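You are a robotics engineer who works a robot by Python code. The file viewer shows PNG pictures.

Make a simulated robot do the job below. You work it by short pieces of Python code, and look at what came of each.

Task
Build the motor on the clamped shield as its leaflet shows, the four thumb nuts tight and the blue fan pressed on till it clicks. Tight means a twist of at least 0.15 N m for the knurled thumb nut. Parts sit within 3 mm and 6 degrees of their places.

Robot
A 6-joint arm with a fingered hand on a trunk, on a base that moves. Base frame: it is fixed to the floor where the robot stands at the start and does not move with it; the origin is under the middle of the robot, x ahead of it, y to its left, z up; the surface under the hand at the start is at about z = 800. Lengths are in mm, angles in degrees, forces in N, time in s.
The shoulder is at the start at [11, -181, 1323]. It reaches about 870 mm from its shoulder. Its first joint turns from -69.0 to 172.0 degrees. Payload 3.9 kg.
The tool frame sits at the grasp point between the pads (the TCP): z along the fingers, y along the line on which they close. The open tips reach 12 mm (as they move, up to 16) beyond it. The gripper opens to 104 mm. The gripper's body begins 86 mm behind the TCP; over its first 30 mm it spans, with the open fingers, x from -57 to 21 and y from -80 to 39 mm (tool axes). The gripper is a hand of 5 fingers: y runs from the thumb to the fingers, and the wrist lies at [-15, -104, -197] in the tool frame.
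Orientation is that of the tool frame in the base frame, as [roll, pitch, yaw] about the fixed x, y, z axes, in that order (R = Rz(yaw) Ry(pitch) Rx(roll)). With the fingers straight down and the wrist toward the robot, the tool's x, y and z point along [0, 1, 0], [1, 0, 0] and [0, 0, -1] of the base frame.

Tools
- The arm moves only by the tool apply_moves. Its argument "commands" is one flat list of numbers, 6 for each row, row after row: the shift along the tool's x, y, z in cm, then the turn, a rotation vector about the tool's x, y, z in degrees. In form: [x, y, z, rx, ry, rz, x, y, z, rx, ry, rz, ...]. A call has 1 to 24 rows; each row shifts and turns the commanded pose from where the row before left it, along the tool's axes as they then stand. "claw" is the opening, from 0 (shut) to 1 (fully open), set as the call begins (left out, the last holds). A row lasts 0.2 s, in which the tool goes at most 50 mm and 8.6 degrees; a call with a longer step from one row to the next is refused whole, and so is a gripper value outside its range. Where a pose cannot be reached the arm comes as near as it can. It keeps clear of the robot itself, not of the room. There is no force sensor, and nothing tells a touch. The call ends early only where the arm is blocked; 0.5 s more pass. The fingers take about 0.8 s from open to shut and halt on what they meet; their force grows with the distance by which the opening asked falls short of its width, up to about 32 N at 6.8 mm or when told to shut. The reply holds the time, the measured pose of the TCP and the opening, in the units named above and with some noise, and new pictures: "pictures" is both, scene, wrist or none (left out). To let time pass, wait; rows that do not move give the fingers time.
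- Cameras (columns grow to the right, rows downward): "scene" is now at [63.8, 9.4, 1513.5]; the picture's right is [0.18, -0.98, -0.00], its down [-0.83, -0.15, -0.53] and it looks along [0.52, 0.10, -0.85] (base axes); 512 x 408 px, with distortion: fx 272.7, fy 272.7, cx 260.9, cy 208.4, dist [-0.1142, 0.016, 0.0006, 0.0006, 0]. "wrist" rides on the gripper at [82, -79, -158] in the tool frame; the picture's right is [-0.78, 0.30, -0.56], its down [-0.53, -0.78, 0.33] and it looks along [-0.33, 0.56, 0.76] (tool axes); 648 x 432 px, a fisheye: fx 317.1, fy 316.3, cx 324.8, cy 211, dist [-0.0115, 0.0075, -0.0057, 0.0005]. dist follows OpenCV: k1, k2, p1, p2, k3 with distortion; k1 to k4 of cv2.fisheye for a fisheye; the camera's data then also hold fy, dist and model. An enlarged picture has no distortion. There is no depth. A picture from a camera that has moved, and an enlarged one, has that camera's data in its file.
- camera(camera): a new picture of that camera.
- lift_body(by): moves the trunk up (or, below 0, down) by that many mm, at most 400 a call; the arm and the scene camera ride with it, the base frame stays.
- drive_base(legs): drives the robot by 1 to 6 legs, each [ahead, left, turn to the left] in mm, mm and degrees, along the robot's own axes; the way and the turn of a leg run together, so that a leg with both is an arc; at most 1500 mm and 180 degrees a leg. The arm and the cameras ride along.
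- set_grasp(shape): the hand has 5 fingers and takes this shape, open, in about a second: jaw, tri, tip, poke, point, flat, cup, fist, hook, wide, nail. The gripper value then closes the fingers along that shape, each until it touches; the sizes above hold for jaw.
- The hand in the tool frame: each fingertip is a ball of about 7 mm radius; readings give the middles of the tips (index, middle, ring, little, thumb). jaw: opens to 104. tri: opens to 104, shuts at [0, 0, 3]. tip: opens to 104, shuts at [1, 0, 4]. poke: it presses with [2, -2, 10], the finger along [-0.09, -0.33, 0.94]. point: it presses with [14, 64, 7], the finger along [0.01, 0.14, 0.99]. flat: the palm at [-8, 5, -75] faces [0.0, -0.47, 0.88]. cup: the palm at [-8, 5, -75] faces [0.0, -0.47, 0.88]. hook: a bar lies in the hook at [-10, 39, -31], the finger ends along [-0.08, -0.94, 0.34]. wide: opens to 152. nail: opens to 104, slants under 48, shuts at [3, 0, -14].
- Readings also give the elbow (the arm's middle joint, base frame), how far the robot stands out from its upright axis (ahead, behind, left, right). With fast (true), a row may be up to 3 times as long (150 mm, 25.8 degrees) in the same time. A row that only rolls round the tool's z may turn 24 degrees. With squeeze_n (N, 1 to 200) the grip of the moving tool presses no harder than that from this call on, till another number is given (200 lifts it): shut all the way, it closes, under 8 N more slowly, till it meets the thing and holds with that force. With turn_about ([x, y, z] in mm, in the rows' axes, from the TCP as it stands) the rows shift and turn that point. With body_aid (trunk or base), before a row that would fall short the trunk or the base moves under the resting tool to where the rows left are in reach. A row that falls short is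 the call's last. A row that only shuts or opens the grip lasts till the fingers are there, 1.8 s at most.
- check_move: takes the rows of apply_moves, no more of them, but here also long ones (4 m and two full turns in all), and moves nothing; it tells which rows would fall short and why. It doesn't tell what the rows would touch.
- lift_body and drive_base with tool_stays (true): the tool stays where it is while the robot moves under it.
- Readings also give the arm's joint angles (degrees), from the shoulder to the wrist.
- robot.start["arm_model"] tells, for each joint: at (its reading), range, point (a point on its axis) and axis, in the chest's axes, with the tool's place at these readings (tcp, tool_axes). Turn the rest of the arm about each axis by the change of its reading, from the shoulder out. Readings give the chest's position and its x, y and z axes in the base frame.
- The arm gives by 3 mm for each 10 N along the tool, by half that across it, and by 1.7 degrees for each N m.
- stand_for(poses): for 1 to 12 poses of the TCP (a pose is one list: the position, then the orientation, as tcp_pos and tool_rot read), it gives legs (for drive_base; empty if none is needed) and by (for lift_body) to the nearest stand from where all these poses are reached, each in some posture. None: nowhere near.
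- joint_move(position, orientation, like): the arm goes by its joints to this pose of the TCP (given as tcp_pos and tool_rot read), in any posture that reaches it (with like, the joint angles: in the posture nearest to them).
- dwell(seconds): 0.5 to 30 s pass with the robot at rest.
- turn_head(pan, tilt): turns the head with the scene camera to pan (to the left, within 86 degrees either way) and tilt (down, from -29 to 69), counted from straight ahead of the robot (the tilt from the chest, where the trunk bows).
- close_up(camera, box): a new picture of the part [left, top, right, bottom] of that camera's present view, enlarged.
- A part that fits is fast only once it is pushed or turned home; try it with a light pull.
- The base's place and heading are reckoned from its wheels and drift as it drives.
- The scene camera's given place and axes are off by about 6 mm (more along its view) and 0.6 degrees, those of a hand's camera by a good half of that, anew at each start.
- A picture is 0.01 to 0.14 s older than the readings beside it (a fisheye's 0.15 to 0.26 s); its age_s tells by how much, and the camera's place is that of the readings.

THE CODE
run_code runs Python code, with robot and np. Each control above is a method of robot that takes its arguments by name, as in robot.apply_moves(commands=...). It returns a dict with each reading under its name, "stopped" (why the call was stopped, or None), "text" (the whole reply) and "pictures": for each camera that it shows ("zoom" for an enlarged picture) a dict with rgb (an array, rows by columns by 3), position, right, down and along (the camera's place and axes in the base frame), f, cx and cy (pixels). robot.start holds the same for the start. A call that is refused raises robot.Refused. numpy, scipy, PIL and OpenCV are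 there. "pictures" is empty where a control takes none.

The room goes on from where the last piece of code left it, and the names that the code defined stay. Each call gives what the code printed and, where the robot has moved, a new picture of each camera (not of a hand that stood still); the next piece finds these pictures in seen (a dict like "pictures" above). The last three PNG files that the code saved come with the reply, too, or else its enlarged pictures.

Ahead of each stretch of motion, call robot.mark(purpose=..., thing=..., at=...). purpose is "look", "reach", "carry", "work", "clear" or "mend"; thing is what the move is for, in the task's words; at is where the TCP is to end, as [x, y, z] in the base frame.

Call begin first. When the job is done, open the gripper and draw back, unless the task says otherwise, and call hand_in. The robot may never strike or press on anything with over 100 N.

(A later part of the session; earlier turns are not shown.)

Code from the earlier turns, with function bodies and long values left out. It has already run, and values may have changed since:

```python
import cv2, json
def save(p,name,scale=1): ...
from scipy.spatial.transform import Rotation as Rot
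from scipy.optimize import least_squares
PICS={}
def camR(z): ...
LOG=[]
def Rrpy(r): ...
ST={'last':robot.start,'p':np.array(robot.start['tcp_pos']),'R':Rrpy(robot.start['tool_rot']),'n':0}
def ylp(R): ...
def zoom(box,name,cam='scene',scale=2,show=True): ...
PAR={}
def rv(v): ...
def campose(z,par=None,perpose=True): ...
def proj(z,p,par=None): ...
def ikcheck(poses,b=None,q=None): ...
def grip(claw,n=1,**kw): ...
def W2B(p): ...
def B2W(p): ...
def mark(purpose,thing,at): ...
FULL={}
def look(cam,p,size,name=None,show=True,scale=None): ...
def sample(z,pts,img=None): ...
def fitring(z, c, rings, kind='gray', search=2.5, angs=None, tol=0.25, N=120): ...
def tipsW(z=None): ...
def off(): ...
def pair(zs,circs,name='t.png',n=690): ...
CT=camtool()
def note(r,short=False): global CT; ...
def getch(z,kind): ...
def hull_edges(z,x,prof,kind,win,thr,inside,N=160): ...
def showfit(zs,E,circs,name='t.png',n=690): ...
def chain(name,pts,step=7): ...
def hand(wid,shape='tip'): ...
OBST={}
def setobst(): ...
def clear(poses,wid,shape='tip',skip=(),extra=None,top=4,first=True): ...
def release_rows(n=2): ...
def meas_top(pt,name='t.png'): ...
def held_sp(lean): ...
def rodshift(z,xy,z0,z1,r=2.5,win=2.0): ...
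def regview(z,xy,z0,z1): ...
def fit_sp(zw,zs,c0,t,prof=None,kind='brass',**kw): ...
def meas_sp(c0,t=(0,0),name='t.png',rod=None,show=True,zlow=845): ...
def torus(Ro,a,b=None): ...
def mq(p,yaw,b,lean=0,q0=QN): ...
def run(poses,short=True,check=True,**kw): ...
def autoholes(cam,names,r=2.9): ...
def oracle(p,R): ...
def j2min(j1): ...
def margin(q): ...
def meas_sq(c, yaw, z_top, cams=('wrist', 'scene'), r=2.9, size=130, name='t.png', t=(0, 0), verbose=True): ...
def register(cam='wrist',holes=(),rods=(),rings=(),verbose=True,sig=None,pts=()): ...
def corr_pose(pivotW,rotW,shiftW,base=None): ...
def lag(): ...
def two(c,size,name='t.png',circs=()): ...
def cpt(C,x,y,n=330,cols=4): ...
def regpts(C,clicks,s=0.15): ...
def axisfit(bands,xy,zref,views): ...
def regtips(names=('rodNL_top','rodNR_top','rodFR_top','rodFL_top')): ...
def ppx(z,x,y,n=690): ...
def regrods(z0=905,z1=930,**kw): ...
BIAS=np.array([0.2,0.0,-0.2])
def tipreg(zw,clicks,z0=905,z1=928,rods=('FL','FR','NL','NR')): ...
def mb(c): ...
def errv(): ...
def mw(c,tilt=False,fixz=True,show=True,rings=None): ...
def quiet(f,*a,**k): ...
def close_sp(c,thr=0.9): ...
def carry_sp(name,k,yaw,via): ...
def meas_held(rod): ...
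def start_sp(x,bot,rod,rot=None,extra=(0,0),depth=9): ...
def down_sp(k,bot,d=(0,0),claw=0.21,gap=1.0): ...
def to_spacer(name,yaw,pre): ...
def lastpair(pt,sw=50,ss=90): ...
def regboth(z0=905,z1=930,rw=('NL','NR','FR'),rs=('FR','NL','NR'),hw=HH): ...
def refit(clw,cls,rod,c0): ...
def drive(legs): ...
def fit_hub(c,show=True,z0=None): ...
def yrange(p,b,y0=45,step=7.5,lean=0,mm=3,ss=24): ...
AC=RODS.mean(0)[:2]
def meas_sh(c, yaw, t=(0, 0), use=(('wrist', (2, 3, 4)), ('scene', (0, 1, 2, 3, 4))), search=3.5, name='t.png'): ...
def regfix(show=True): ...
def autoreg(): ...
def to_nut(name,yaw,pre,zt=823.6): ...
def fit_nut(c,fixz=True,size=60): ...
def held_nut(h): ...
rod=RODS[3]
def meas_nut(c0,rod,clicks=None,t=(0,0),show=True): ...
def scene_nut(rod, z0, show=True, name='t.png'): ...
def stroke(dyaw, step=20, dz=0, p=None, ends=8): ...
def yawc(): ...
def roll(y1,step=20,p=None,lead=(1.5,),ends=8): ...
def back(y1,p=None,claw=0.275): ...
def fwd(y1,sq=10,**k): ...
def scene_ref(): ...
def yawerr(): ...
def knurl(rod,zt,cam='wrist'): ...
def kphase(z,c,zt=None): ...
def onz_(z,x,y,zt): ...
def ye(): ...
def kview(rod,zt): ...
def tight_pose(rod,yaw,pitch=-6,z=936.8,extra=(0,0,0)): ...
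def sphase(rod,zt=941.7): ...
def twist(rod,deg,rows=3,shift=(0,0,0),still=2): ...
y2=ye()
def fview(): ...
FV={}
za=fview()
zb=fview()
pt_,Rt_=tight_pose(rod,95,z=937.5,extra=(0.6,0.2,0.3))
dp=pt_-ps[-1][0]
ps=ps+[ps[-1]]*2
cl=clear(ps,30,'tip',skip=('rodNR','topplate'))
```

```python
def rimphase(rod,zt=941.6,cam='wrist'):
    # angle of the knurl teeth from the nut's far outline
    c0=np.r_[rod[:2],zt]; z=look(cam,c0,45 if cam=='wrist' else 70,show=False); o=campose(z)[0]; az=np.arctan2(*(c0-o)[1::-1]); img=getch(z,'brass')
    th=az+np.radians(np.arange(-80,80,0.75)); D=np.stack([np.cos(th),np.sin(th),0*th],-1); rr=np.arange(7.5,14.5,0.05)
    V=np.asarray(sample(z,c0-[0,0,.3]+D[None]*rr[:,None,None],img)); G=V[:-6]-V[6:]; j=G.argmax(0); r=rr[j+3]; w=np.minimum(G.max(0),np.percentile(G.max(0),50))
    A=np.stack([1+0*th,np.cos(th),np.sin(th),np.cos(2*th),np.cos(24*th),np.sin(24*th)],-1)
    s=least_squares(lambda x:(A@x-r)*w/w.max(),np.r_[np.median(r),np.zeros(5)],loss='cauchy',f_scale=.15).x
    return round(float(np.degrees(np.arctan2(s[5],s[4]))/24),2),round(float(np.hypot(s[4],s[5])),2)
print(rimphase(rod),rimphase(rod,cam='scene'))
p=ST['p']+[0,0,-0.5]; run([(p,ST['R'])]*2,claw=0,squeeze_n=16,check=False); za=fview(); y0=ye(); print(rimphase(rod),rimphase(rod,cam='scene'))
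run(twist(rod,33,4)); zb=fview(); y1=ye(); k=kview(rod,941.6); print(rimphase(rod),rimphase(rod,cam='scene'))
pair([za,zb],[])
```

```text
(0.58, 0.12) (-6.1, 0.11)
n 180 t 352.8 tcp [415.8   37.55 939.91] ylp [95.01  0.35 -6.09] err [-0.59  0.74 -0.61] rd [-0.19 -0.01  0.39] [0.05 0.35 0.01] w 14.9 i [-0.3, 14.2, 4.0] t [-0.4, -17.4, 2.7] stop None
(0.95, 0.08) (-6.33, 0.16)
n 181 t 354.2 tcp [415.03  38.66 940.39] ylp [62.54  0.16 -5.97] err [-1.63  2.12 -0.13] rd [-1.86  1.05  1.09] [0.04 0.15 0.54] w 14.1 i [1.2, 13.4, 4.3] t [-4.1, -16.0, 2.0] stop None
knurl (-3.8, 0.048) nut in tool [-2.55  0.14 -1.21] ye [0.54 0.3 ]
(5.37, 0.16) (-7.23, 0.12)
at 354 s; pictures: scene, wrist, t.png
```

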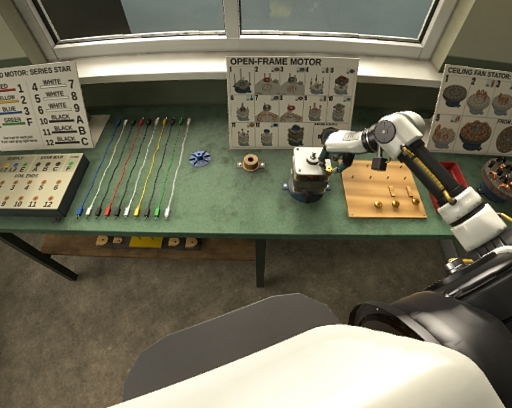

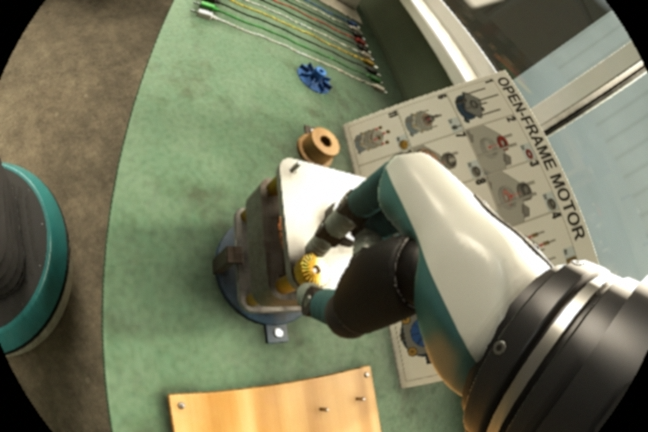

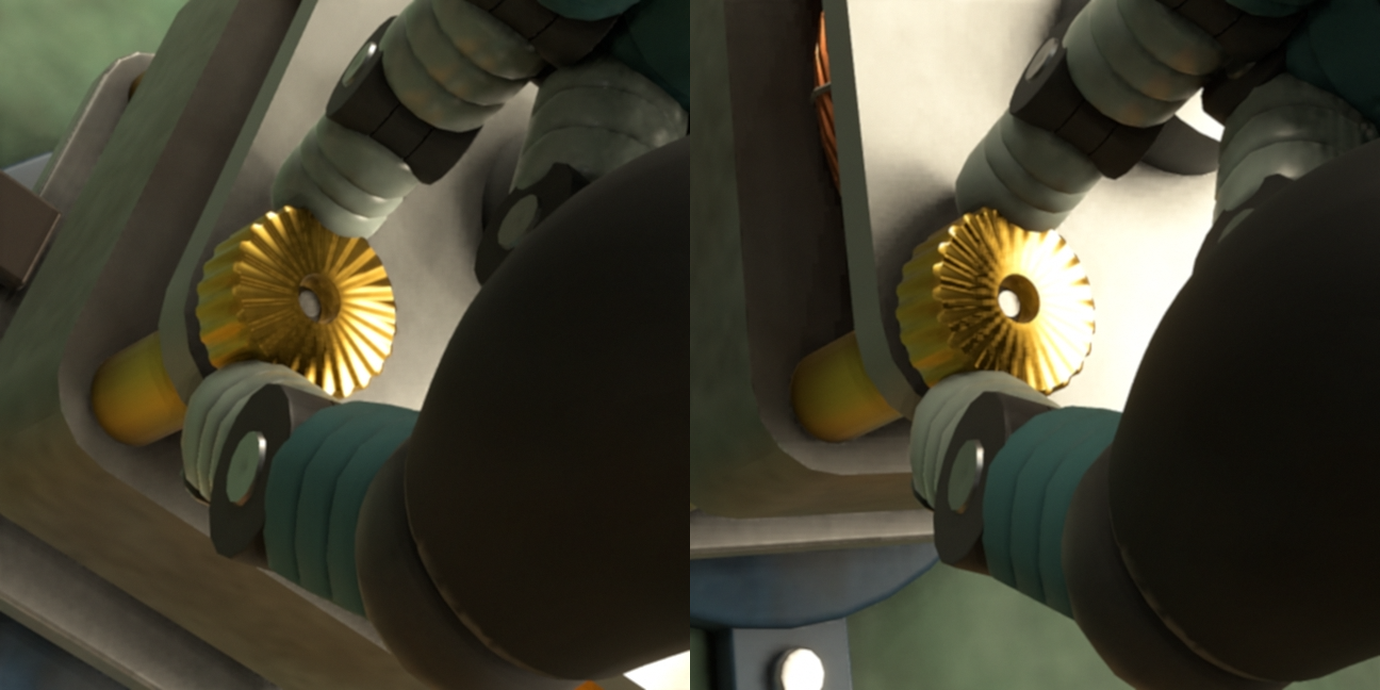

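```python
e1=errv(); grip(0.285); y2=ye(); print('lag',np.round(y1,3),np.round(y2,3),'torque',(np.array(y1)-np.array(y2))/1.7,'shift',ST['R'].T@(e1-errv()))
k=kview(rod,941.6); print(rimphase(rod),rimphase(rod,cam='scene')); scene_nut(rod,941.6)
```

```text
n 182 t 355.6 tcp [414.66  36.06 940.52] ylp [61.99  0.29 -5.98] err [-2.   -0.48  0.  ] rd [-2.16 -1.05 -0.31] [ 0.12  0.27 -0.  ] w 33.2 i [0.1, 23.3, 3.7] t [-1.0, -22.1, 1.9] stop None
lag [0.54 0.3 ] [-0.  0.] torque [0.32 0.18] shift [ 0.81  2.28 -0.4 ]
knurl (-3.99, 0.043) nut in tool [-1.72  1.   -0.99] ye [-0.  0.]
(-0.99, 0.19) (-5.9, 0.12)
nut top z 941.72 side 0.08 r 2.77 q 0.78
at 356 s; pictures: scene, wrist, t.png
```

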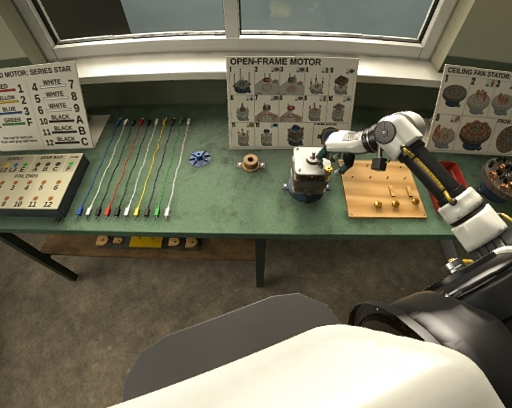

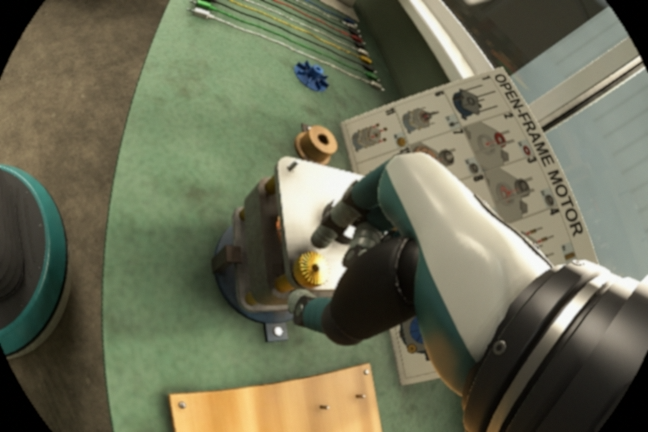

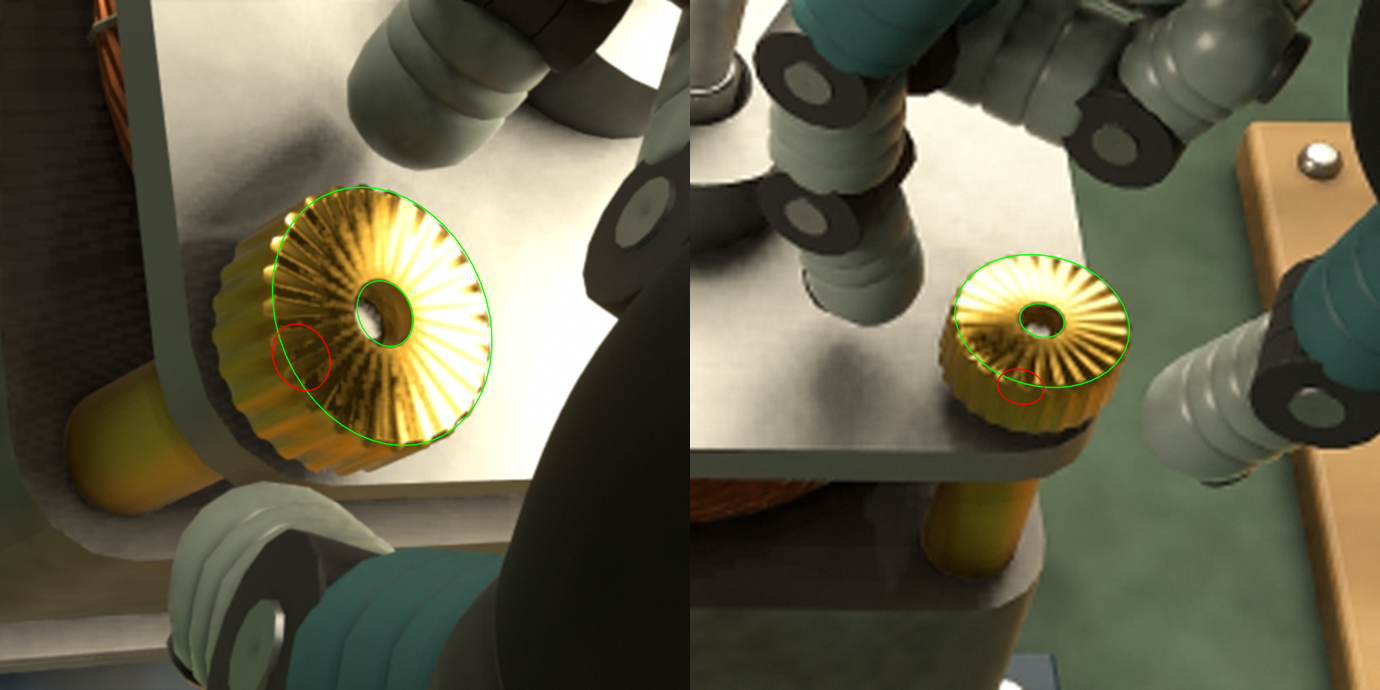

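```python
def unwrap(z,rod,zt,span=85,H=60):
    c0=np.r_[rod[:2],zt]; 
    try: c=fitring(z,c0,[(2.75,1)],'log',search=1.0)[0]
    except Exception: c=c0
    o=campose(z)[0]; az=np.arctan2(*(o-c0)[1::-1]); th=np.radians(np.round(np.degrees(az)/15)*15+np.linspace(-span,span,1360))
    prof=np.r_[np.c_[np.linspace(7.5,10.8,H//2),np.zeros(H//2)],np.c_[np.full(H,10.9),np.linspace(-.1,-9.5,H)]]
    G=c+np.stack([prof[:,0,None]*np.cos(th),prof[:,0,None]*np.sin(th),prof[:,1,None]+0*th],-1)
    im=np.clip(np.asarray(sample(z,G)),0,255).astype(np.uint8)
    for a in np.arange(-75,76,15): x_=int((a+span)/(2*span)*1359); cv2.line(im,(x_,0),(x_,6),(0,255,255),1); cv2.line(im,(x_,im.shape[0]-6),(x_,im.shape[0]),(0,255,255),1)
    cv2.putText(im,str(z['pose']),(5,20),0,0.6,(0,0,255),2); return im
def nutviews(rod,n0,cam='scene'):
    out={}
    for k,z in PICS.items():
        if z.get('cam')==cam and z.get('pose',0)>=n0 and z.get('stand')==ST['stand'] and z['f']>(2000 if cam=='scene' else 1500):
            u=proj(z,np.r_[rod[:2],939]); h,w=z['rgb'].shape[:2]
            if abs(u[0]-w/2)<w/6 and abs(u[1]-h/2)<h/6: out[z['pose']]=z
    return out
V=nutviews(rod,162); print(sorted(V))
save(np.concatenate([unwrap(V[n],rod,941.7) for n in sorted(V) if n!=168],0),'t.png') if False else None
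from PIL import Image
Image.fromarray(np.concatenate([unwrap(V[n],rod,941.7) for n in sorted(V) if n!=168],0)).save('t.png')
```

```text
[162, 164, 166, 167, 168, 174, 175, 176, 177, 178, 179, 180, 181, 182]
at 356 s; pictures: t.png
```

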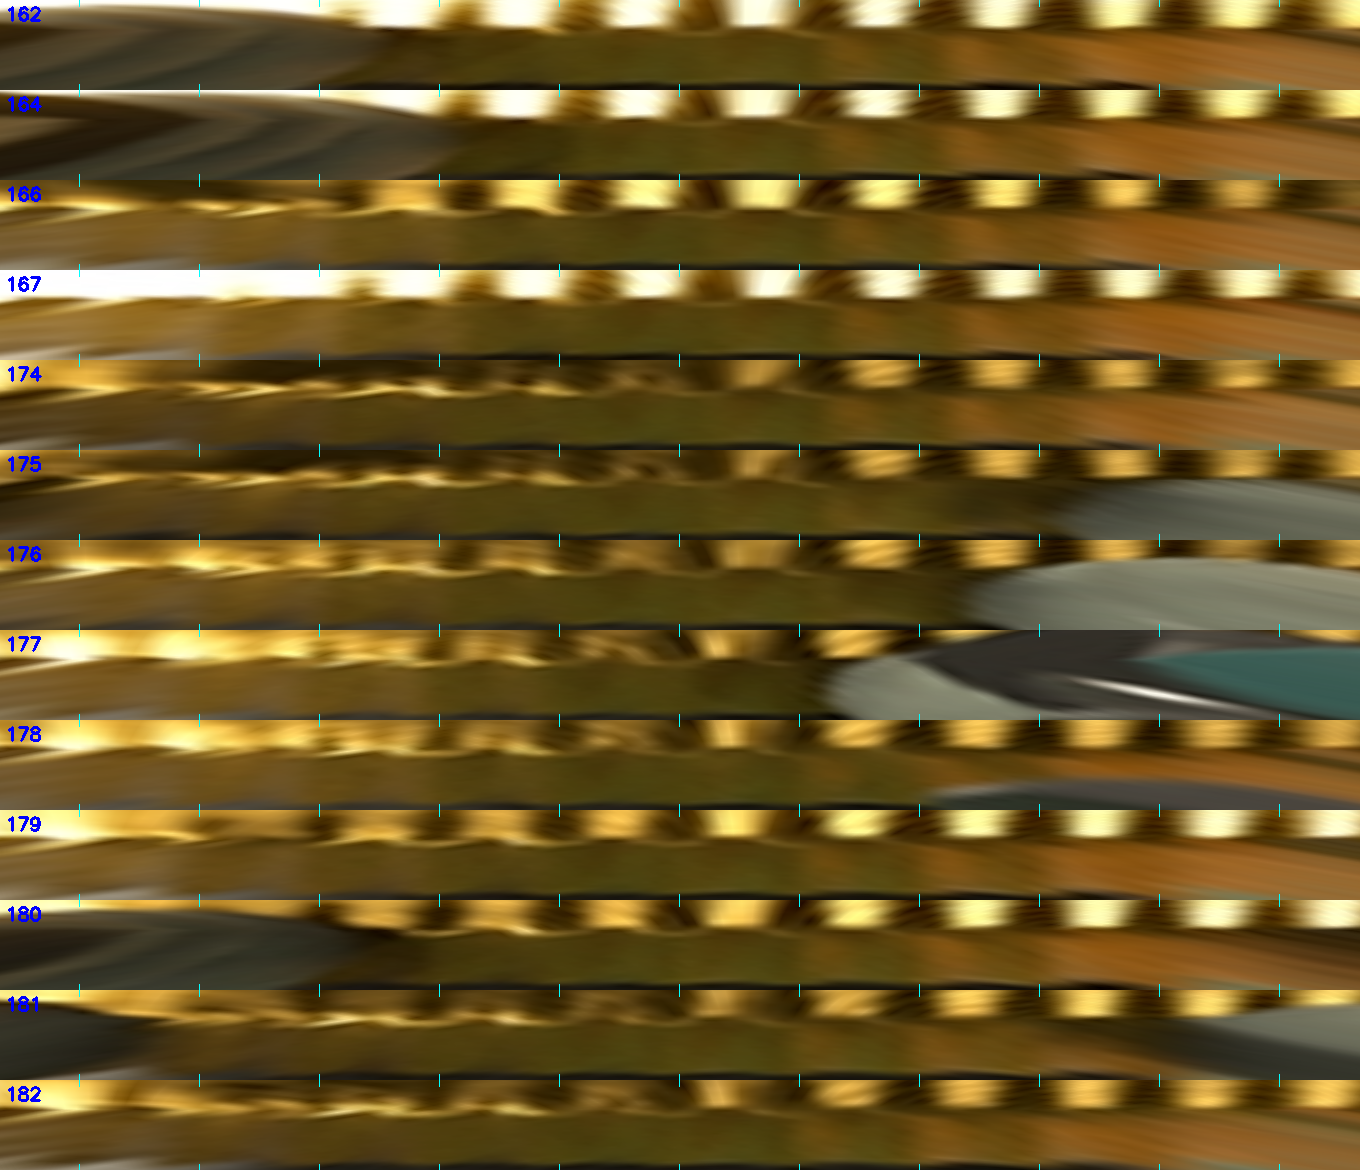

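```python
V=nutviews(rod,147); ZT={147:945,148:944.6,149:944.65,150:944.3,152:944,154:943.6,156:943.15,158:942.9,160:942.45,162:942.08,164:941.8,166:941.7}
Image.fromarray(np.concatenate([unwrap(V[n],rod,ZT[n]) for n in sorted(ZT)],0)).save('t.png')
```

```text
at 356 s; pictures: t.png
```

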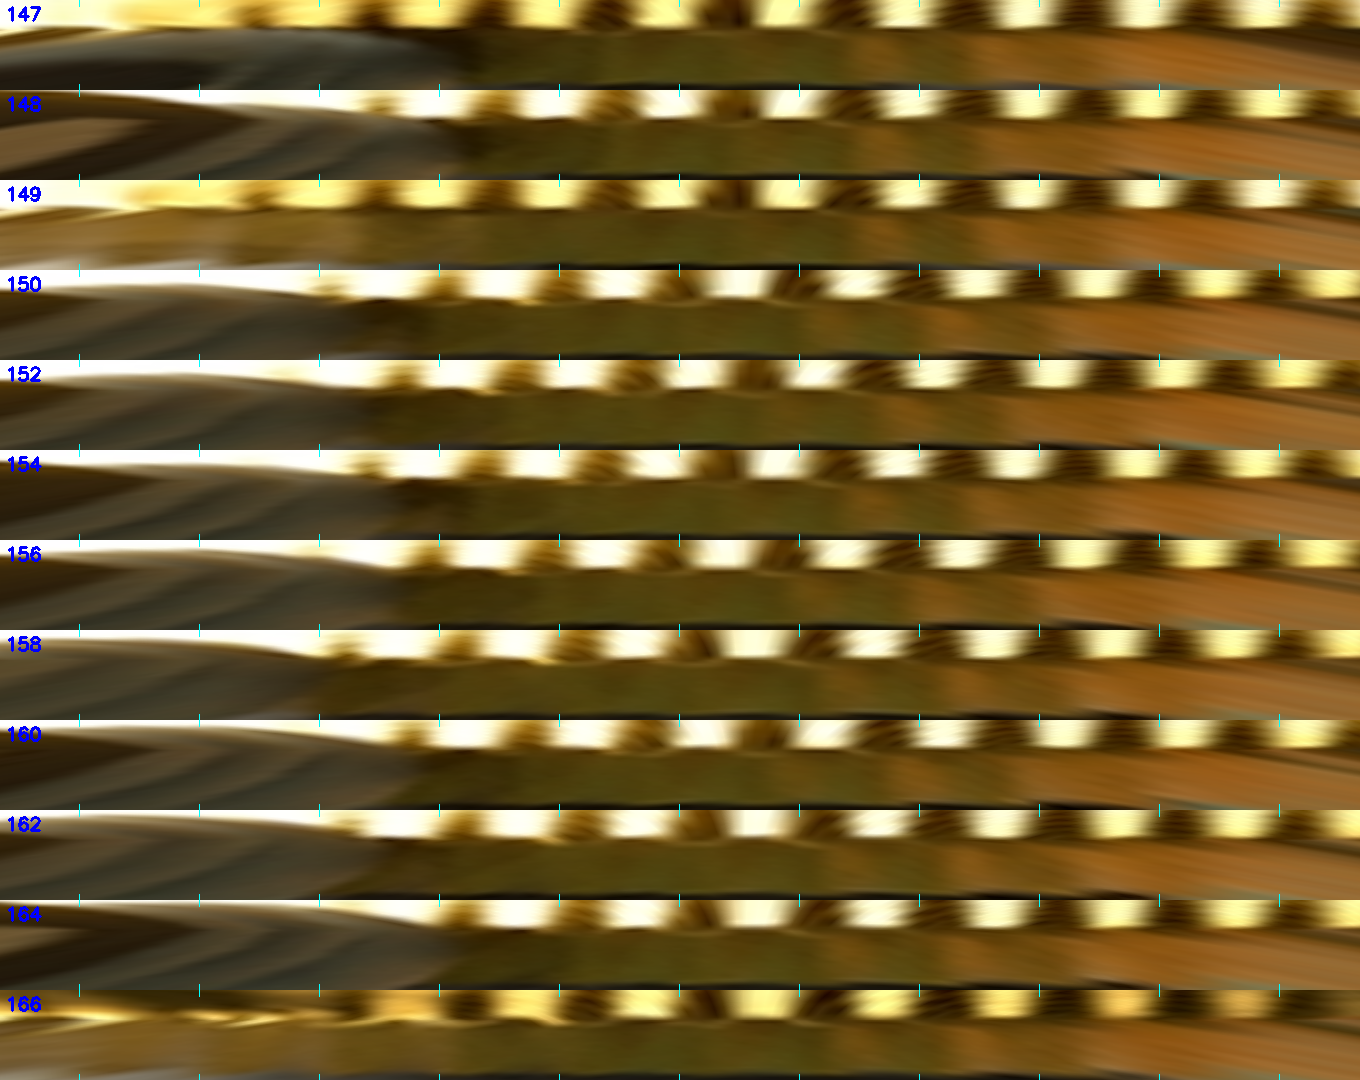

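```python
def sview(rod,zt=941.8):
    PAR['p:scene:%d'%ST['n']]=PAR['p:scene:134'].copy(); return look('scene',np.r_[rod[:2],zt-3],70,show=False)
S_=[sview(rod)]
p=ST['p']+ST['R']@np.array([-1.5,0.9,0])+[0,0,-0.2]
run([(p,ST['R'])]*2,claw=0,squeeze_n=21,check=False); za=fview(); k=kview(rod,941.7)
run(twist(rod,25,3,still=3)); zb=fview(); y1=ye(); e1=errv(); k=kview(rod,941.7); S_.append(sview(rod))
pair([za,zb],[]); Image.fromarray(np.concatenate([unwrap(z,rod,941.75) for z in S_],0)).save('u.png')
```

```text
n 183 t 356.5 tcp [417.5   36.77 940.79] ylp [61.91  0.2  -5.94] err [-0.91  0.14  0.38] rd [-1.81 -1.33  0.09] [ 0.04  0.2  -0.08] w 20.3 i [0.7, 15.7, 3.9] t [-0.8, -18.7, 3.2] stop None
knurl (-1.04, 0.069) nut in tool [ 0.6   1.16 -0.8 ] ye [-0.08  0.  ]
n 184 t 358.1 tcp [416.89  36.58 940.8 ] ylp [36.97  0.49 -6.08] err [-1.15  0.47  0.39] rd [-1.54  0.39  0.09] [ 0.44  0.23 -0.03] w 16.6 i [1.8, 14.1, 3.6] t [-4.2, -15.4, 1.1] stop None
knurl (-3.32, 0.055) nut in tool [ 1.23  0.94 -0.8 ] ye [-0.03  0.1 ]
at 358 s; pictures: scene, wrist, t.png, u.png
```

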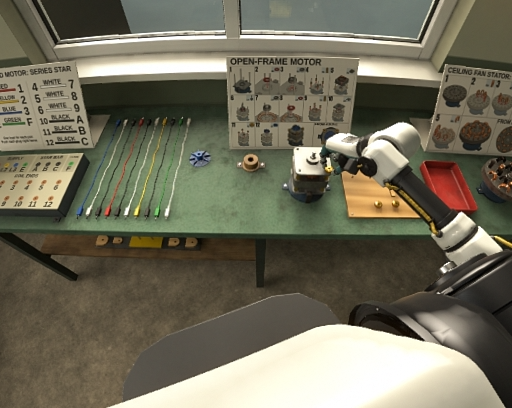

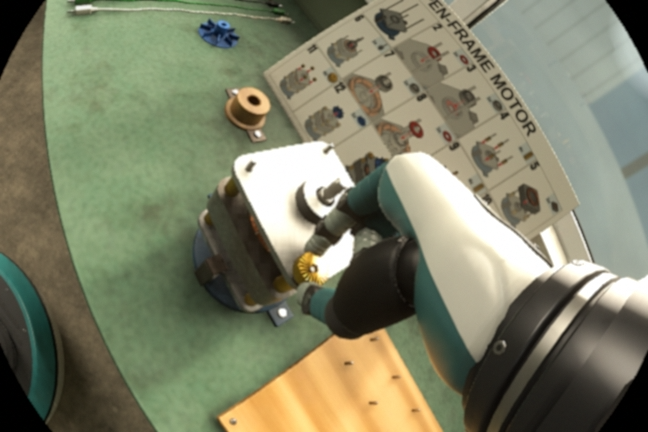

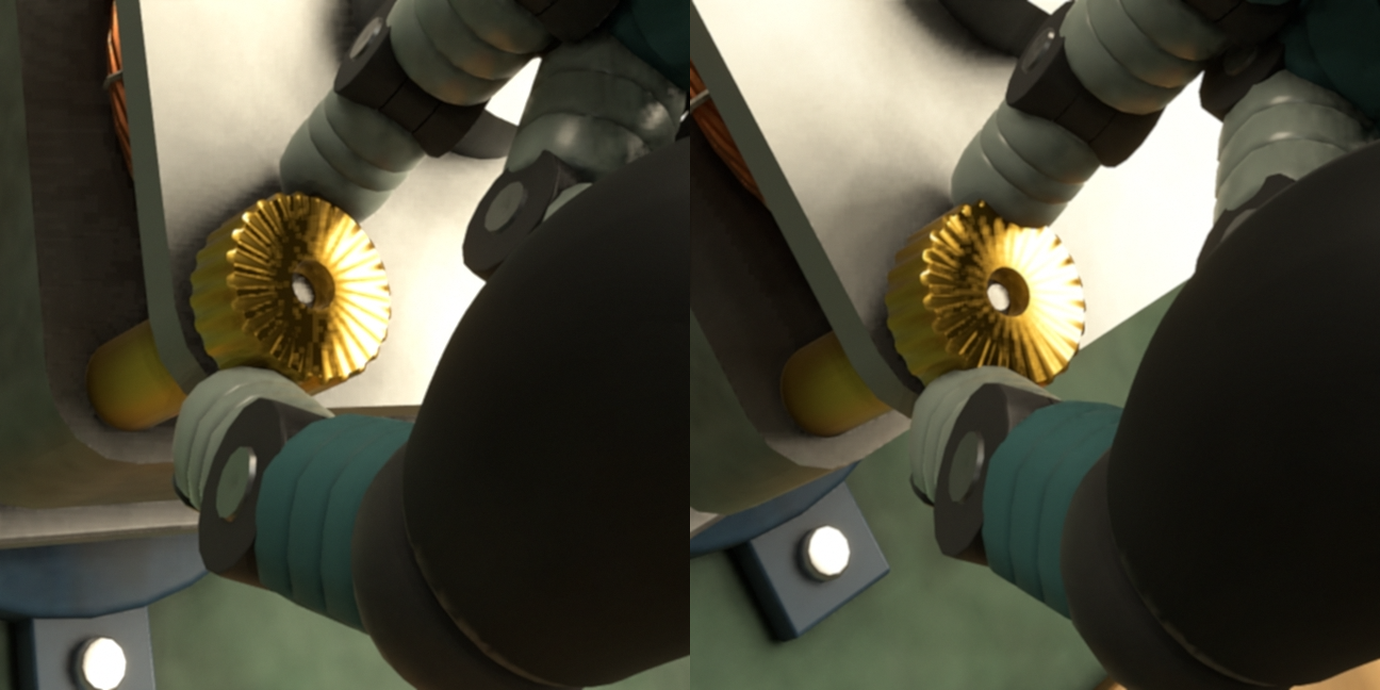

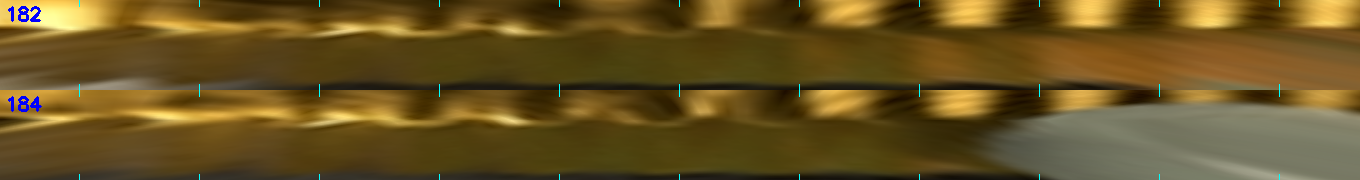

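```python
r1=np.degrees(Rot.from_matrix(ST['Rm']@ST['R'].T).as_rotvec()); j1=np.array(ST['last']['joint angles']); pm1=ST['pm'].copy()
grip(0.285); y2=ye(); r2=np.degrees(Rot.from_matrix(ST['Rm']@ST['R'].T).as_rotvec())
print('lag',np.round(y1,3),np.round(y2,3),'torque',(np.array(y1)-np.array(y2))/1.7,'shift',ST['R'].T@(e1-errv()),r1-r2,j1-np.array(ST['last']['joint angles']))
# all grip/release pairs at a standing pose, to see how side force couples into the wrist's yaw
for a,b_ in zip(LOG[:-1],LOG[1:]):
    if 'cmd' in a and 'cmd' in b_ and np.allclose(a['cmd'],b_['cmd']) and np.allclose(a['cmdR'],b_['cmdR']) and a['time']>150 and b_['gripper_width']>a['gripper_width']+3:
        dp=a['cmdR'].T@(0.5*(a['pm']-b_['pm']+np.array(a['tcp_pos'])-np.array(b_['tcp_pos']))); dr=a['cmdR'].T@np.degrees(Rot.from_matrix(a['Rm']@b_['Rm'].T).as_rotvec()); dr2=a['cmdR'].T@np.degrees(Rot.from_matrix(Rrpy(a['tool_rot'])@Rrpy(b_['tool_rot']).T).as_rotvec())
        print(a['time'],ylp(a['cmdR'])[0].round(),dp,dr,dr2,np.array(a['joint angles'])-np.array(b_['joint angles']))
```

```text
n 185 t 359.5 tcp [416.58  34.34 939.76] ylp [36.85  0.37 -6.13] err [-1.46 -1.77 -0.65] rd [-0.54 -0.61  0.79] [ 0.37  0.12 -0.15] w 29.0 i [0.8, 22.0, 4.5] t [-0.5, -23.4, 3.3] stop None
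lag [-0.03  0.1 ] [-0.15  0.1 ] torque [ 0.07 -0.  ] shift [ 1.5   0.71 -0.09] [0.07 0.11 0.12] [ 0.  -0.2  0.   0.   0.   0.1 -0.1]
166.2 75.0 [-0.68 -0.73 -2.24] [-0.04 -0.07 -0.02] [-0.1 -0.1 -0. ] [0.  0.2 0.  0.2 0.2 0.  0.1]
178.9 75.0 [ 0.02 -0.11  0.  ] [ 0.   -0.   -0.01] [0. 0. 0.] [ 0.   0.   0.  -0.1  0.1  0.   0. ]
181.9 68.0 [-0.23  0.01  0.71] [0.13 0.05 0.01] [0.1 0.  0. ] [-0.2  0.1  0.   0.2  0.   0.1  0.1]
194.6 72.0 [ 0.03 -0.38  0.4 ] [0.04 0.03 0.02] [0. 0. 0.] [-0.1  0.   0.   0.   0.   0.   0. ]
208.6 55.0 [-0.11 -0.09  0.31] [ 0.03  0.02 -0.01] [0. 0. 0.] [ 0.   0.   0.   0.   0.   0.  -0.1]
222.5 42.0 [-0.02  0.07  0.09] [-0.03  0.02  0.  ] [-0.   0.1  0. ] [ 0.   0.   0.   0.   0.   0.1 -0.1]
235.2 42.0 [ 1.76 -1.16  0.17] [0.07 0.05 0.01] [0. 0. 0.] [0.  0.  0.  0.  0.  0.1 0. ]
238.3 51.0 [-0.27 -0.06 -0.21] [ 0.01 -0.03 -0.02] [0. 0. 0.] [ 0.1  0.   0.   0.   0.   0.  -0.1]
262.0 70.0 [-0.51 -0.07 -0.5 ] [ 0.   -0.   -0.01] [0. 0. 0.] [ 0.1  0.1  0.   0.   0.1 -0.1  0. ]
336.9 -58.0 [ 4.25  5.11 -0.85] [-0.55  0.31  0.11] [-0.5  0.2  0.2] [ 0.2  0.   0.   0.  -0.4  0.4  0.1]
345.8 11.0 [-2.4   0.74  0.28] [ 0.04 -0.25 -0.12] [ 0.   -0.19 -0.12] [-0.2  0.3  0.   0.1  0.   0.1  0.1]
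354.2 62.0 [ 0.81  2.28 -0.4 ] [ 0.02 -0.08 -0.56] [ 0.    0.13 -0.29] [ 0.2 -0.1  0.  -0.2  0.3 -0.4 -0.6]
358.1 37.0 [ 1.5   0.71 -0.09] [ 0.05  0.14 -0.1 ] [0.   0.1  0.01] [ 0.  -0.2  0.   0.   0.   0.1 -0.1]
at 359 s; pictures: scene, wrist
```

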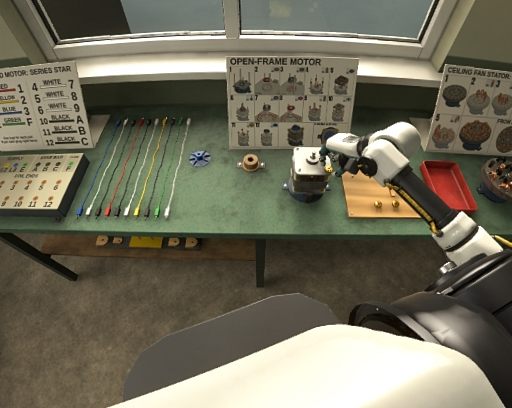

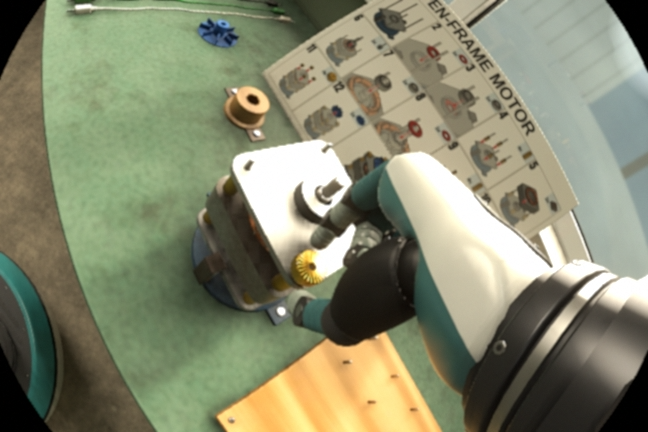

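```python
def fe_rays(z,uv):
    K=np.array([[z['f'],0,z['cx']],[0,z.get('fy',z['f']),z['cy']],[0,0,1.]]); u=cv2.fisheye.undistortPoints(np.asarray(uv,float).reshape(-1,1,2),K,np.array(z['dist'],float)[:4]).reshape(-1,2)
    d=np.c_[u,np.ones(len(u))]; return d/np.linalg.norm(d,axis=1)[:,None]
HANDMASK=np.ones((432,648),np.uint8)*255
cv2.fillPoly(HANDMASK,[np.array([[275,250],[300,195],[350,150],[400,138],[445,148],[560,245],[648,255],[648,432],[430,432],[405,345],[340,365],[275,345]])],0)
def imgdiff(na,nb,verbose=True):
    a,b=FULL[('wrist',na)],FULL[('wrist',nb)]; ga,gb=[cv2.GaussianBlur(cv2.cvtColor(np.ascontiguousarray(z['rgb']),cv2.COLOR_RGB2GRAY),(0,0),0.7) for z in(a,b)]
    gb=np.clip(gb*(ga[HANDMASK>0].mean()/gb[HANDMASK>0].mean()),0,255).astype(np.uint8)
    m=HANDMASK.copy(); yy,xx=np.mgrid[:432,:648]; m[np.hypot(xx-325,yy-211)>315]=0
    p0=cv2.goodFeaturesToTrack(ga,900,0.004,5,mask=m); p1,st,_=cv2.calcOpticalFlowPyrLK(ga,gb,p0,None,winSize=(13,13),maxLevel=2,criteria=(3,50,0.001)); p2,st2,_=cv2.calcOpticalFlowPyrLK(gb,ga,p1,None,winSize=(13,13),maxLevel=2,criteria=(3,50,0.001))
    ok=(st.ravel()>0)&(np.linalg.norm(p2-p0,axis=2).ravel()<0.08); p0,p1=p0[ok,0],p1[ok,0]
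    o,Rc=campose(a,perpose=False); d0=fe_rays(a,p0)@Rc.T; d1=fe_rays(a,p1)
    def hit(zz): t=(zz-o[2])/d0[:,2]; return np.where(t>0,t,np.inf),o+d0*t[:,None]
    T=np.full(len(d0),np.nan)
    t,P=hit(0); T=np.where(np.isfinite(t)&(P[:,0]<900),t,T)
    t,P=hit(801); T=np.where(np.isfinite(t)&(P[:,0]>295)&(P[:,0]<800),np.where(P[:,0]<618,t,np.nan),T)
    t,P=hit(813); T=np.where(np.isfinite(t)&(P[:,0]>345)&(P[:,0]<570)&(P[:,1]>-292)&(P[:,1]<-47),t,T)
    nl=np.array([1,0,-.55]); t=(620-.55*800-o@nl)/(d0@nl); P=o+d0*t[:,None]; T=np.where((t>0)&(P[:,2]>803)&(P[:,2]<1030)&(P[:,1]>-60)&(P[:,1]<300),t,T)
    for zz in (810,840,870,900):
        t,P=hit(zz); T=np.where((np.abs(P[:,:2]-AC).max(1)<58),np.nan,T)
    t,P=hit(929); ins=np.abs(P[:,:2]-AC).max(1)<53; T=np.where(ins,t*0.97,T)
    g=np.isfinite(T); X=(o+d0*T[:,None])[g]; d1=d1[g]; tc=B2W(a['tcp']); Rt=rv([0,0,PAR['s:%d'%a['stand']][2]])@camR(a)@CT[1].T
    def f(x):
        Q=Rt@rv(x[3:])@Rt.T; v=(X-(tc+Q@(o-tc)+Rt@x[:3]))@(Q@Rc); v/=np.linalg.norm(v,axis=1)[:,None]; return ((v-d1)*317).ravel()
    s=least_squares(f,np.zeros(6),loss='cauchy',f_scale=0.06); sd=np.sqrt(np.diag(np.linalg.inv(s.jac.T@s.jac)))*0.08
    x=-s.x
    if verbose: print(na,nb,'n',g.sum(),'held minus free: shift',x[:3].round(2),'rot',x[3:].round(3),'sd',sd[[0,5]].round(3),'med res %.3f'%np.median(np.abs(s.fun)))
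    return x
for pr in [(124,125),(137,138),(139,140),(172,173),(177,178),(181,182),(184,185),(179,180),(142,143)]: imgdiff(*pr)
```

```text
124 125 n 554 held minus free: shift [ 0.56 -0.35 -0.63] rot [-0.    0.05 -0.01] sd [0.02 0.01] med res 0.041
137 138 n 365 held minus free: shift [ 0.03 -0.07  0.37] rot [ 0.02  0.05 -0.01] sd [0.02 0.  ] med res 0.044
139 140 n 322 held minus free: shift [-0.11 -0.03 -0.76] rot [-0.03 -0.02  0.  ] sd [0.02 0.  ] med res 0.073
172 173 n 280 held minus free: shift [3.16 5.67 0.21] rot [-0.36  0.31  0.03] sd [0.03 0.01] med res 0.063
177 178 n 483 held minus free: shift [-2.25  0.53  1.34] rot [ 0.04 -0.16  0.01] sd [0.02 0.  ] med res 0.046
181 182 n 261 held minus free: shift [0.84 0.91 0.61] rot [ 0.04  0.1  -0.77] sd [0.03 0.01] med res 0.075
184 185 n 504 held minus free: shift [1.33 0.61 0.67] rot [-0.04  0.14  0.01] sd [0.03 0.01] med res 0.044
179 180 n 254 held minus free: shift [-0.84  0.18 -0.71] rot [-0.03  0.    0.01] sd [0.06 0.01] med res 0.106
142 143 n 376 held minus free: shift [0.22 0.46 0.13] rot [-0.04  0.03 -0.02] sd [0.02 0.  ] med res 0.068
at 359 s; pictures: none, as the robot has not moved
```

```python
PTI=np.array([0.0,-0.5,3.2])
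pt_,Rt_=tight_pose(rod,100,pitch=-6,z=937.3,extra=(0.7,0.3,0.2))
ps=twist(rod,yawc()-100,int(np.ceil((100-yawc())/8.5)),still=0)
dp=pt_-ps[-1][0]; ps=[(p+dp*min(1,(i+1)/3),R) for i,(p,R) in enumerate(ps)]; print(dp,ikcheck(ps)); cl=clear(ps,30,'tip',skip=('rodNR','topplate')); assert cl>1
for w_ in (30,60,104): clear([ps[-1]],w_,'tri',skip=('rodNR',))
```

```text
[-2.63 -1.17  0.53] {'margin': np.float64(17.4), 'sing': 59, 'err': np.float64(0.0), 'dq': np.float64(12.2), 'q': array([ 23.,  43.,   0.,  80.,  84., -98., -77.])}
clear [('hub', (4.8, 'index', 0.0)), ('shaft', (8.9, 'index', 0.0)), ('stack', (34.8, 'index', 0.0)), ('rodNL', (40.3, 'index', 0.75))]
clear [('topplate', (0.4, 'thumb', 0.0)), ('hub', (11.1, 'middle', 0.0)), ('shaft', (13.1, 'ring', 0.0)), ('rodNL', (35.2, 'middle', 0.0))]
clear [('topplate', (4.6, 'index', 0.0)), ('hub', (11.4, 'middle', 0.0)), ('shaft', (13.1, 'ring', 0.0)), ('rodNL', (26.1, 'middle', 0.0))]
clear [('topplate', (6.9, 'index', 0.0)), ('rodNL', (10.5, 'middle', 0.0)), ('shaft', (13.1, 'ring', 0.0)), ('hub', (20.1, 'middle', 0.0))]
at 359 s; pictures: none, as the robot has not moved
```

```python
import inspect
c=np.r_[rod[:2],938]
zw=look('wrist',c,70,show=False); zs=look('scene',c,110,show=False)
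pair([zw,zs],[(np.r_[rod[:2],941.7],10.8)],'t.png')
print(OBST)
for p,R in ps: print(B2W(p+BIAS).round(1))
```

```text
{'rodFL': (np.float64(497.58845621824776), np.float64(115.27312824739806), 2.5, np.float64(939.6035986233416)), 'rodFR': (np.float64(497.73982239761904), np.float64(35.264018447236516), 2.5, np.float64(939.6035986233416)), 'rodNL': (np.float64(417.6752022168162), np.float64(115.16329424162903), 2.5, np.float64(939.6035986233416)), 'rodNR': (np.float64(417.7345001125039), np.float64(35.13913521446287), 2.5, np.float64(939.6035986233416)), 'plate': (458.8, 75, 50, 843), 'clampN': (405, 75, 12, 852), 'clampF': (512, 75, 12, 852), 'seat': (458.8, 75, 21, 853.5), 'n2': (np.float64(383.49509527211114), np.float64(-139.9544414856676), 11.3, 825), 'n3': (np.float64(386.91957125959124), np.float64(-197.06851795362724), 11.3, 825), 'n4': (np.float64(396.311102462855), np.float64(-266.798275543483), 11.3, 825), 'board': (458, -170, 170, 812), 'spFR': (np.float64(498.58934634825664), np.float64(34.945701085465465), 6, 868.2), 'spFL': (np.float64(498.8444932909105), np.float64(114.88684288932896), 6, 868.2), 'spNL': (np.float64(418.91624500630206), np.float64(114.97811917207848), 6, 868.2), 'spNR': (np.float64(418.70797747169877), np.float64(35.15524886351388), 6, 868.2), 'stack': (np.float64(458.0635518260779), np.float64(75.44843591182178), 50, 897.2), 'stand': (548.5, 255.6, 28, 832), 'shaft': (np.float64(457.6844952362967), np.float64(75.20989403768161), 4.75, 962), 'topplate': (np.float64(457.6844952362967), np.float64(75.20989403768161), 66, 929.3), 'hub': (np.float64(457.6844952362967), np.float64(75.20989403768161), 17.5, 941.5)}
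[419.6  34.5 940.4]
[418.9  34.3 940.6]
[418.2  34.2 940.7]
[418.3  34.4 940.7]
[418.4  34.7 940.7]
[418.4  35.  940.7]
[418.4  35.3 940.7]
[418.4  35.6 940.7]
at 359 s; pictures: t.png
```

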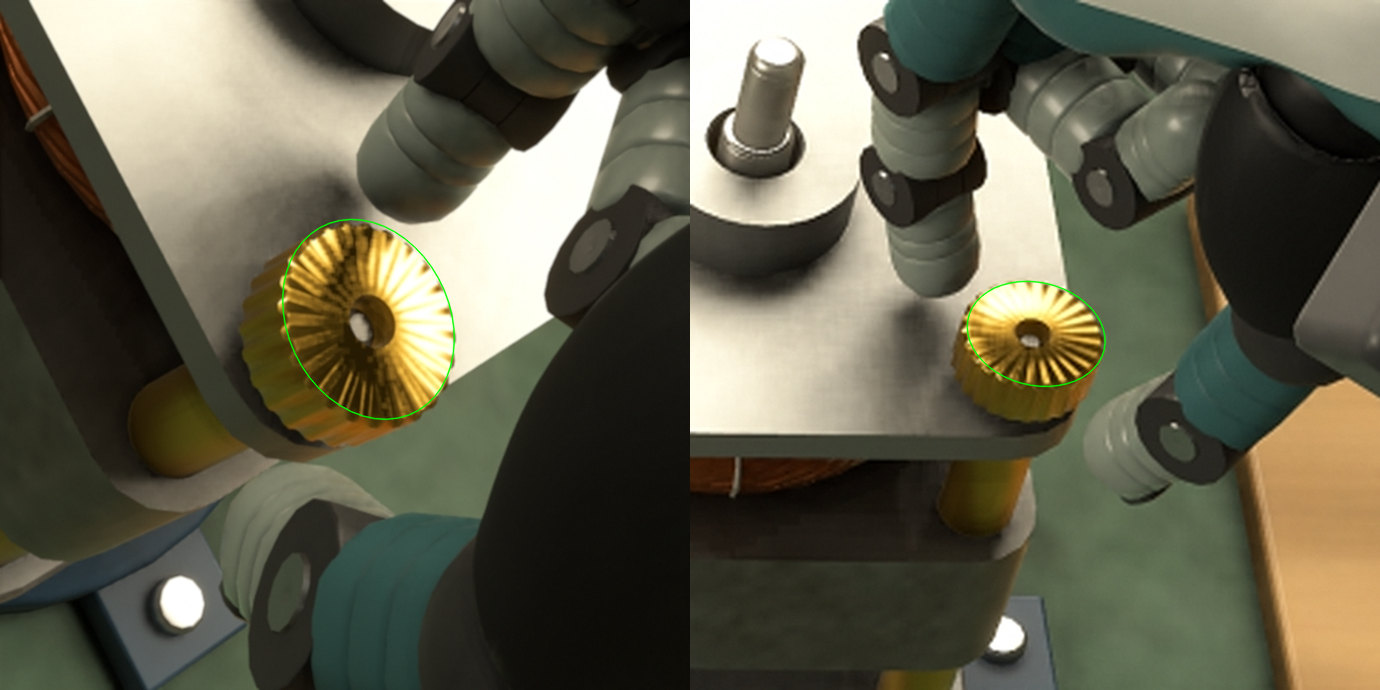

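```python
mark('work','knurled thumb nut',ps[-1][0])
run(ps,claw=0.285)
note(robot.set_grasp(shape='tri'))
grip(0.30,n=1,squeeze_n=200)
grip(0.30,n=2)
z,c,ph=kview(rod,941.7)
zs=look('scene',np.r_[rod[:2],938],110,show=False); zw=look('wrist',np.r_[rod[:2],938],70,show=False)
pair([zw,zs],[(np.r_[rod[:2],941.7],10.8)],'t.png'); s0=sview(rod)
```

```text
n 186 t 361.7 tcp [415.79  36.59 940.84] ylp [99.99  0.23 -6.12] err [-0.38 -0.46 -0.1 ] rd [-2.37 -1.06 -1.03] [ 0.08  0.25 -0.01] w 28.5 i [0.8, 22.0, 4.5] t [-0.5, -23.4, 3.3] stop None
n 187 t 362.6 tcp [415.46  36.51 940.75] ylp [99.95  0.19 -6.1 ] err [-0.71 -0.54 -0.18] rd [-2.67 -1.16 -1.03] [ 0.07  0.21 -0.04] w 96.2 i [8.2, 57.8, 3.1] t [0.0, -59.2, 2.3] stop None
   q [22.3, 42.5, 0.0, 81.5, 83.6, -97.6, -74.9] tips [[-8.8, 54.1, 4.0], [-24.4, -7.0, -54.1], [-36.4, -7.3, -61.7]] base [-137.2, 230.2, 21.7] chest [-159.3, 210.6, 1321.4]
n 188 t 364.6 tcp [415.56  36.51 940.75] ylp [99.95  0.19 -6.1 ] err [-0.61 -0.55 -0.18] rd [-2.67 -1.16 -1.03] [ 0.07  0.21 -0.05] w 29.2 i [9.3, 21.2, 3.4] t [0.4, -22.1, 2.9] stop None
n 189 t 365.2 tcp [415.44  36.51 940.75] ylp [99.94  0.19 -6.11] err [-0.72 -0.55 -0.19] rd [-2.67 -1.16 -1.03] [ 0.07  0.21 -0.05] w 30.6 i [9.1, 23.4, 3.2] t [0.1, -22.7, 3.8] stop None
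knurl (-1.52, 0.114) nut in tool [-1.1   0.33 -0.93] ye [-0.05 -0.2 ]
at 365 s; pictures: scene, wrist, t.png
```

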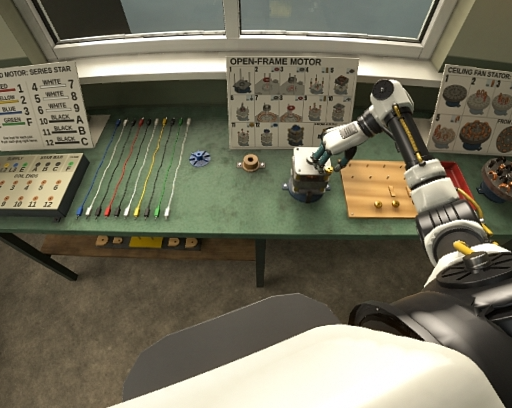

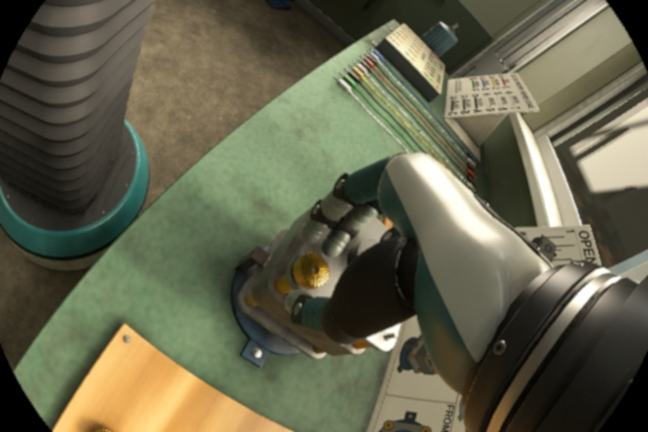

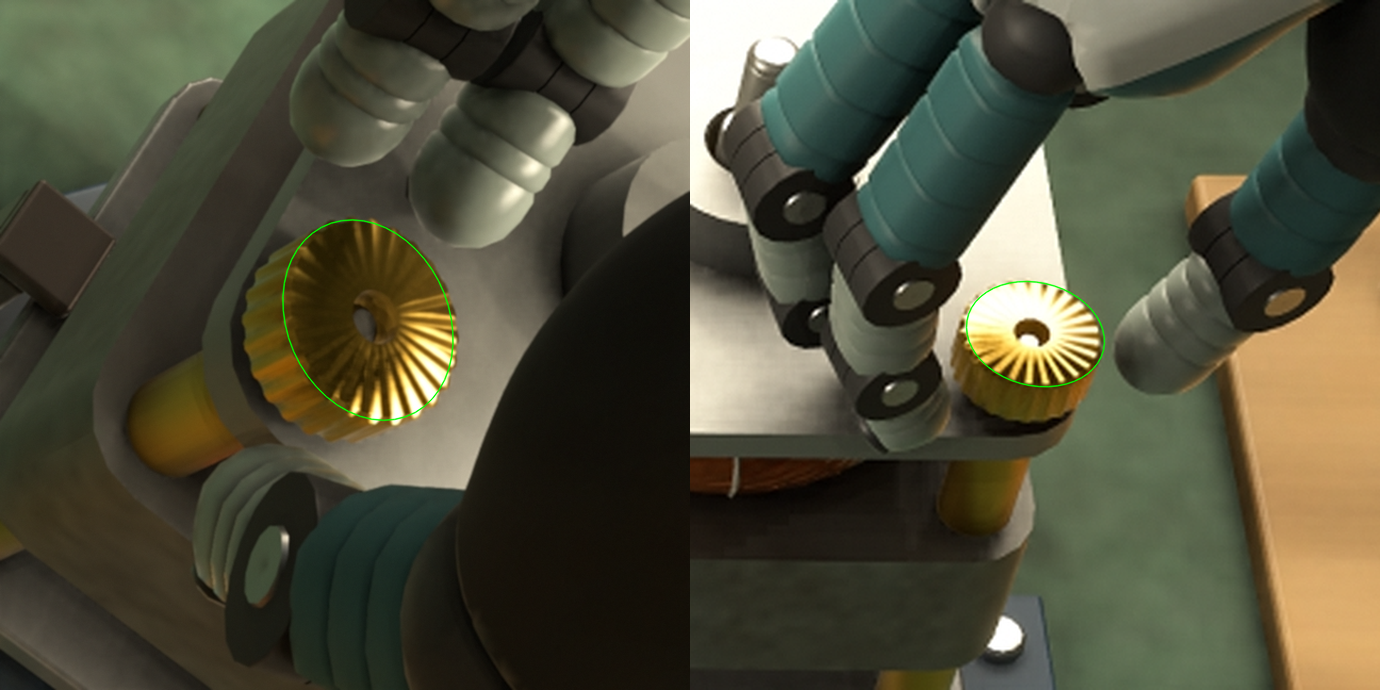

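```python
p=ST['p']+ST['R']@np.array([-1.2,0,0])
run([(p,ST['R'])],claw=0.30)
grip(0,n=1,squeeze_n=200); grip(0,n=2)
print(ST['last']['text'][:900])
nfree=189; n0=ST['n']
z,c,ph=kview(rod,941.7)
zs=look('scene',np.r_[rod[:2],938],110,show=False); zw=look('wrist',np.r_[rod[:2],938],70,show=False)
pair([zw,zs],[(np.r_[rod[:2],941.7],10.8)],'t.png'); s1=sview(rod); imgdiff(n0,nfree)
```

```text
n 190 t 365.8 tcp [417.62  37.2  940.47] ylp [99.96  0.22 -6.14] err [ 0.27 -0.07 -0.46] rd [-0.05 -1.26  0.57] [ 0.1   0.25 -0.04] w 30.5 i [9.1, 23.4, 3.2] t [0.1, -22.7, 3.8] stop None
n 191 t 367.4 tcp [417.18  35.12 941.18] ylp [99.8   0.22 -6.02] err [-0.16 -2.14  0.24] rd [-0.95 -2.66 -1.53] [-0.02  0.22 -0.19] w 12.6 i [8.4, 12.6, 4.1] t [-0.2, -14.3, 2.8] stop None
n 192 t 368.0 tcp [418.8   36.7  940.61] ylp [99.77  0.09 -5.93] err [ 1.46 -0.56 -0.33] rd [-0.65 -0.96 -0.73] [-0.08  0.08 -0.23] w 10.8 i [7.3, 14.2, 3.4] t [1.6, -15.2, 3.4] stop None
time: 368.0
tcp_pos: [416.7, 36.3, 940.2]
tool_rot: [174.1, -0.1, -170.1]
gripper_width: 10.8
shape: tri
fingertips: [[7.3, 14.2, 3.4], [-5.7, 14.0, 4.2], [-24.4, -6.9, -64.4], [-35.5, -6.3, -70.1], [1.6, -15.2, 3.4]]
joint angles: [22.8, 42.2, 0.0, 81.2, 83.1, -97.8, -75.0]
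elbow: [134.2, -100.3, 1109.5]
joints allow a turn about the tool's z of: [180.0, -20.0]
trunk travel left (down, up): [-425.0, 32.0]
robot x, y, heading: [-137.2, 230.2, 21.7]
stands out: [509.0, 311.0, 284.0, 554.0]
chest position: [-159.1, 211.0, 1324.2]
chest axes: [[0.9287, 0.3709, -0.0044], [-0.3709, 0.9287, 0.004], [0.0056, -0.0021, 1.0]]
head pan, tilt: [-22.0, 58.1]
knurl (-1.33, 0.065) nut in tool [ 1.91  0.38 -1.06] ye [-0.23 -0.1 ]
192 189 n 312 held minus free: shift [-2.87 -0.07 -0.2 ] rot [ 0.19 -0.01  0.07] sd [0.04 0.01] med res 0.105
at 368 s; pictures: scene, wrist, t.png
```

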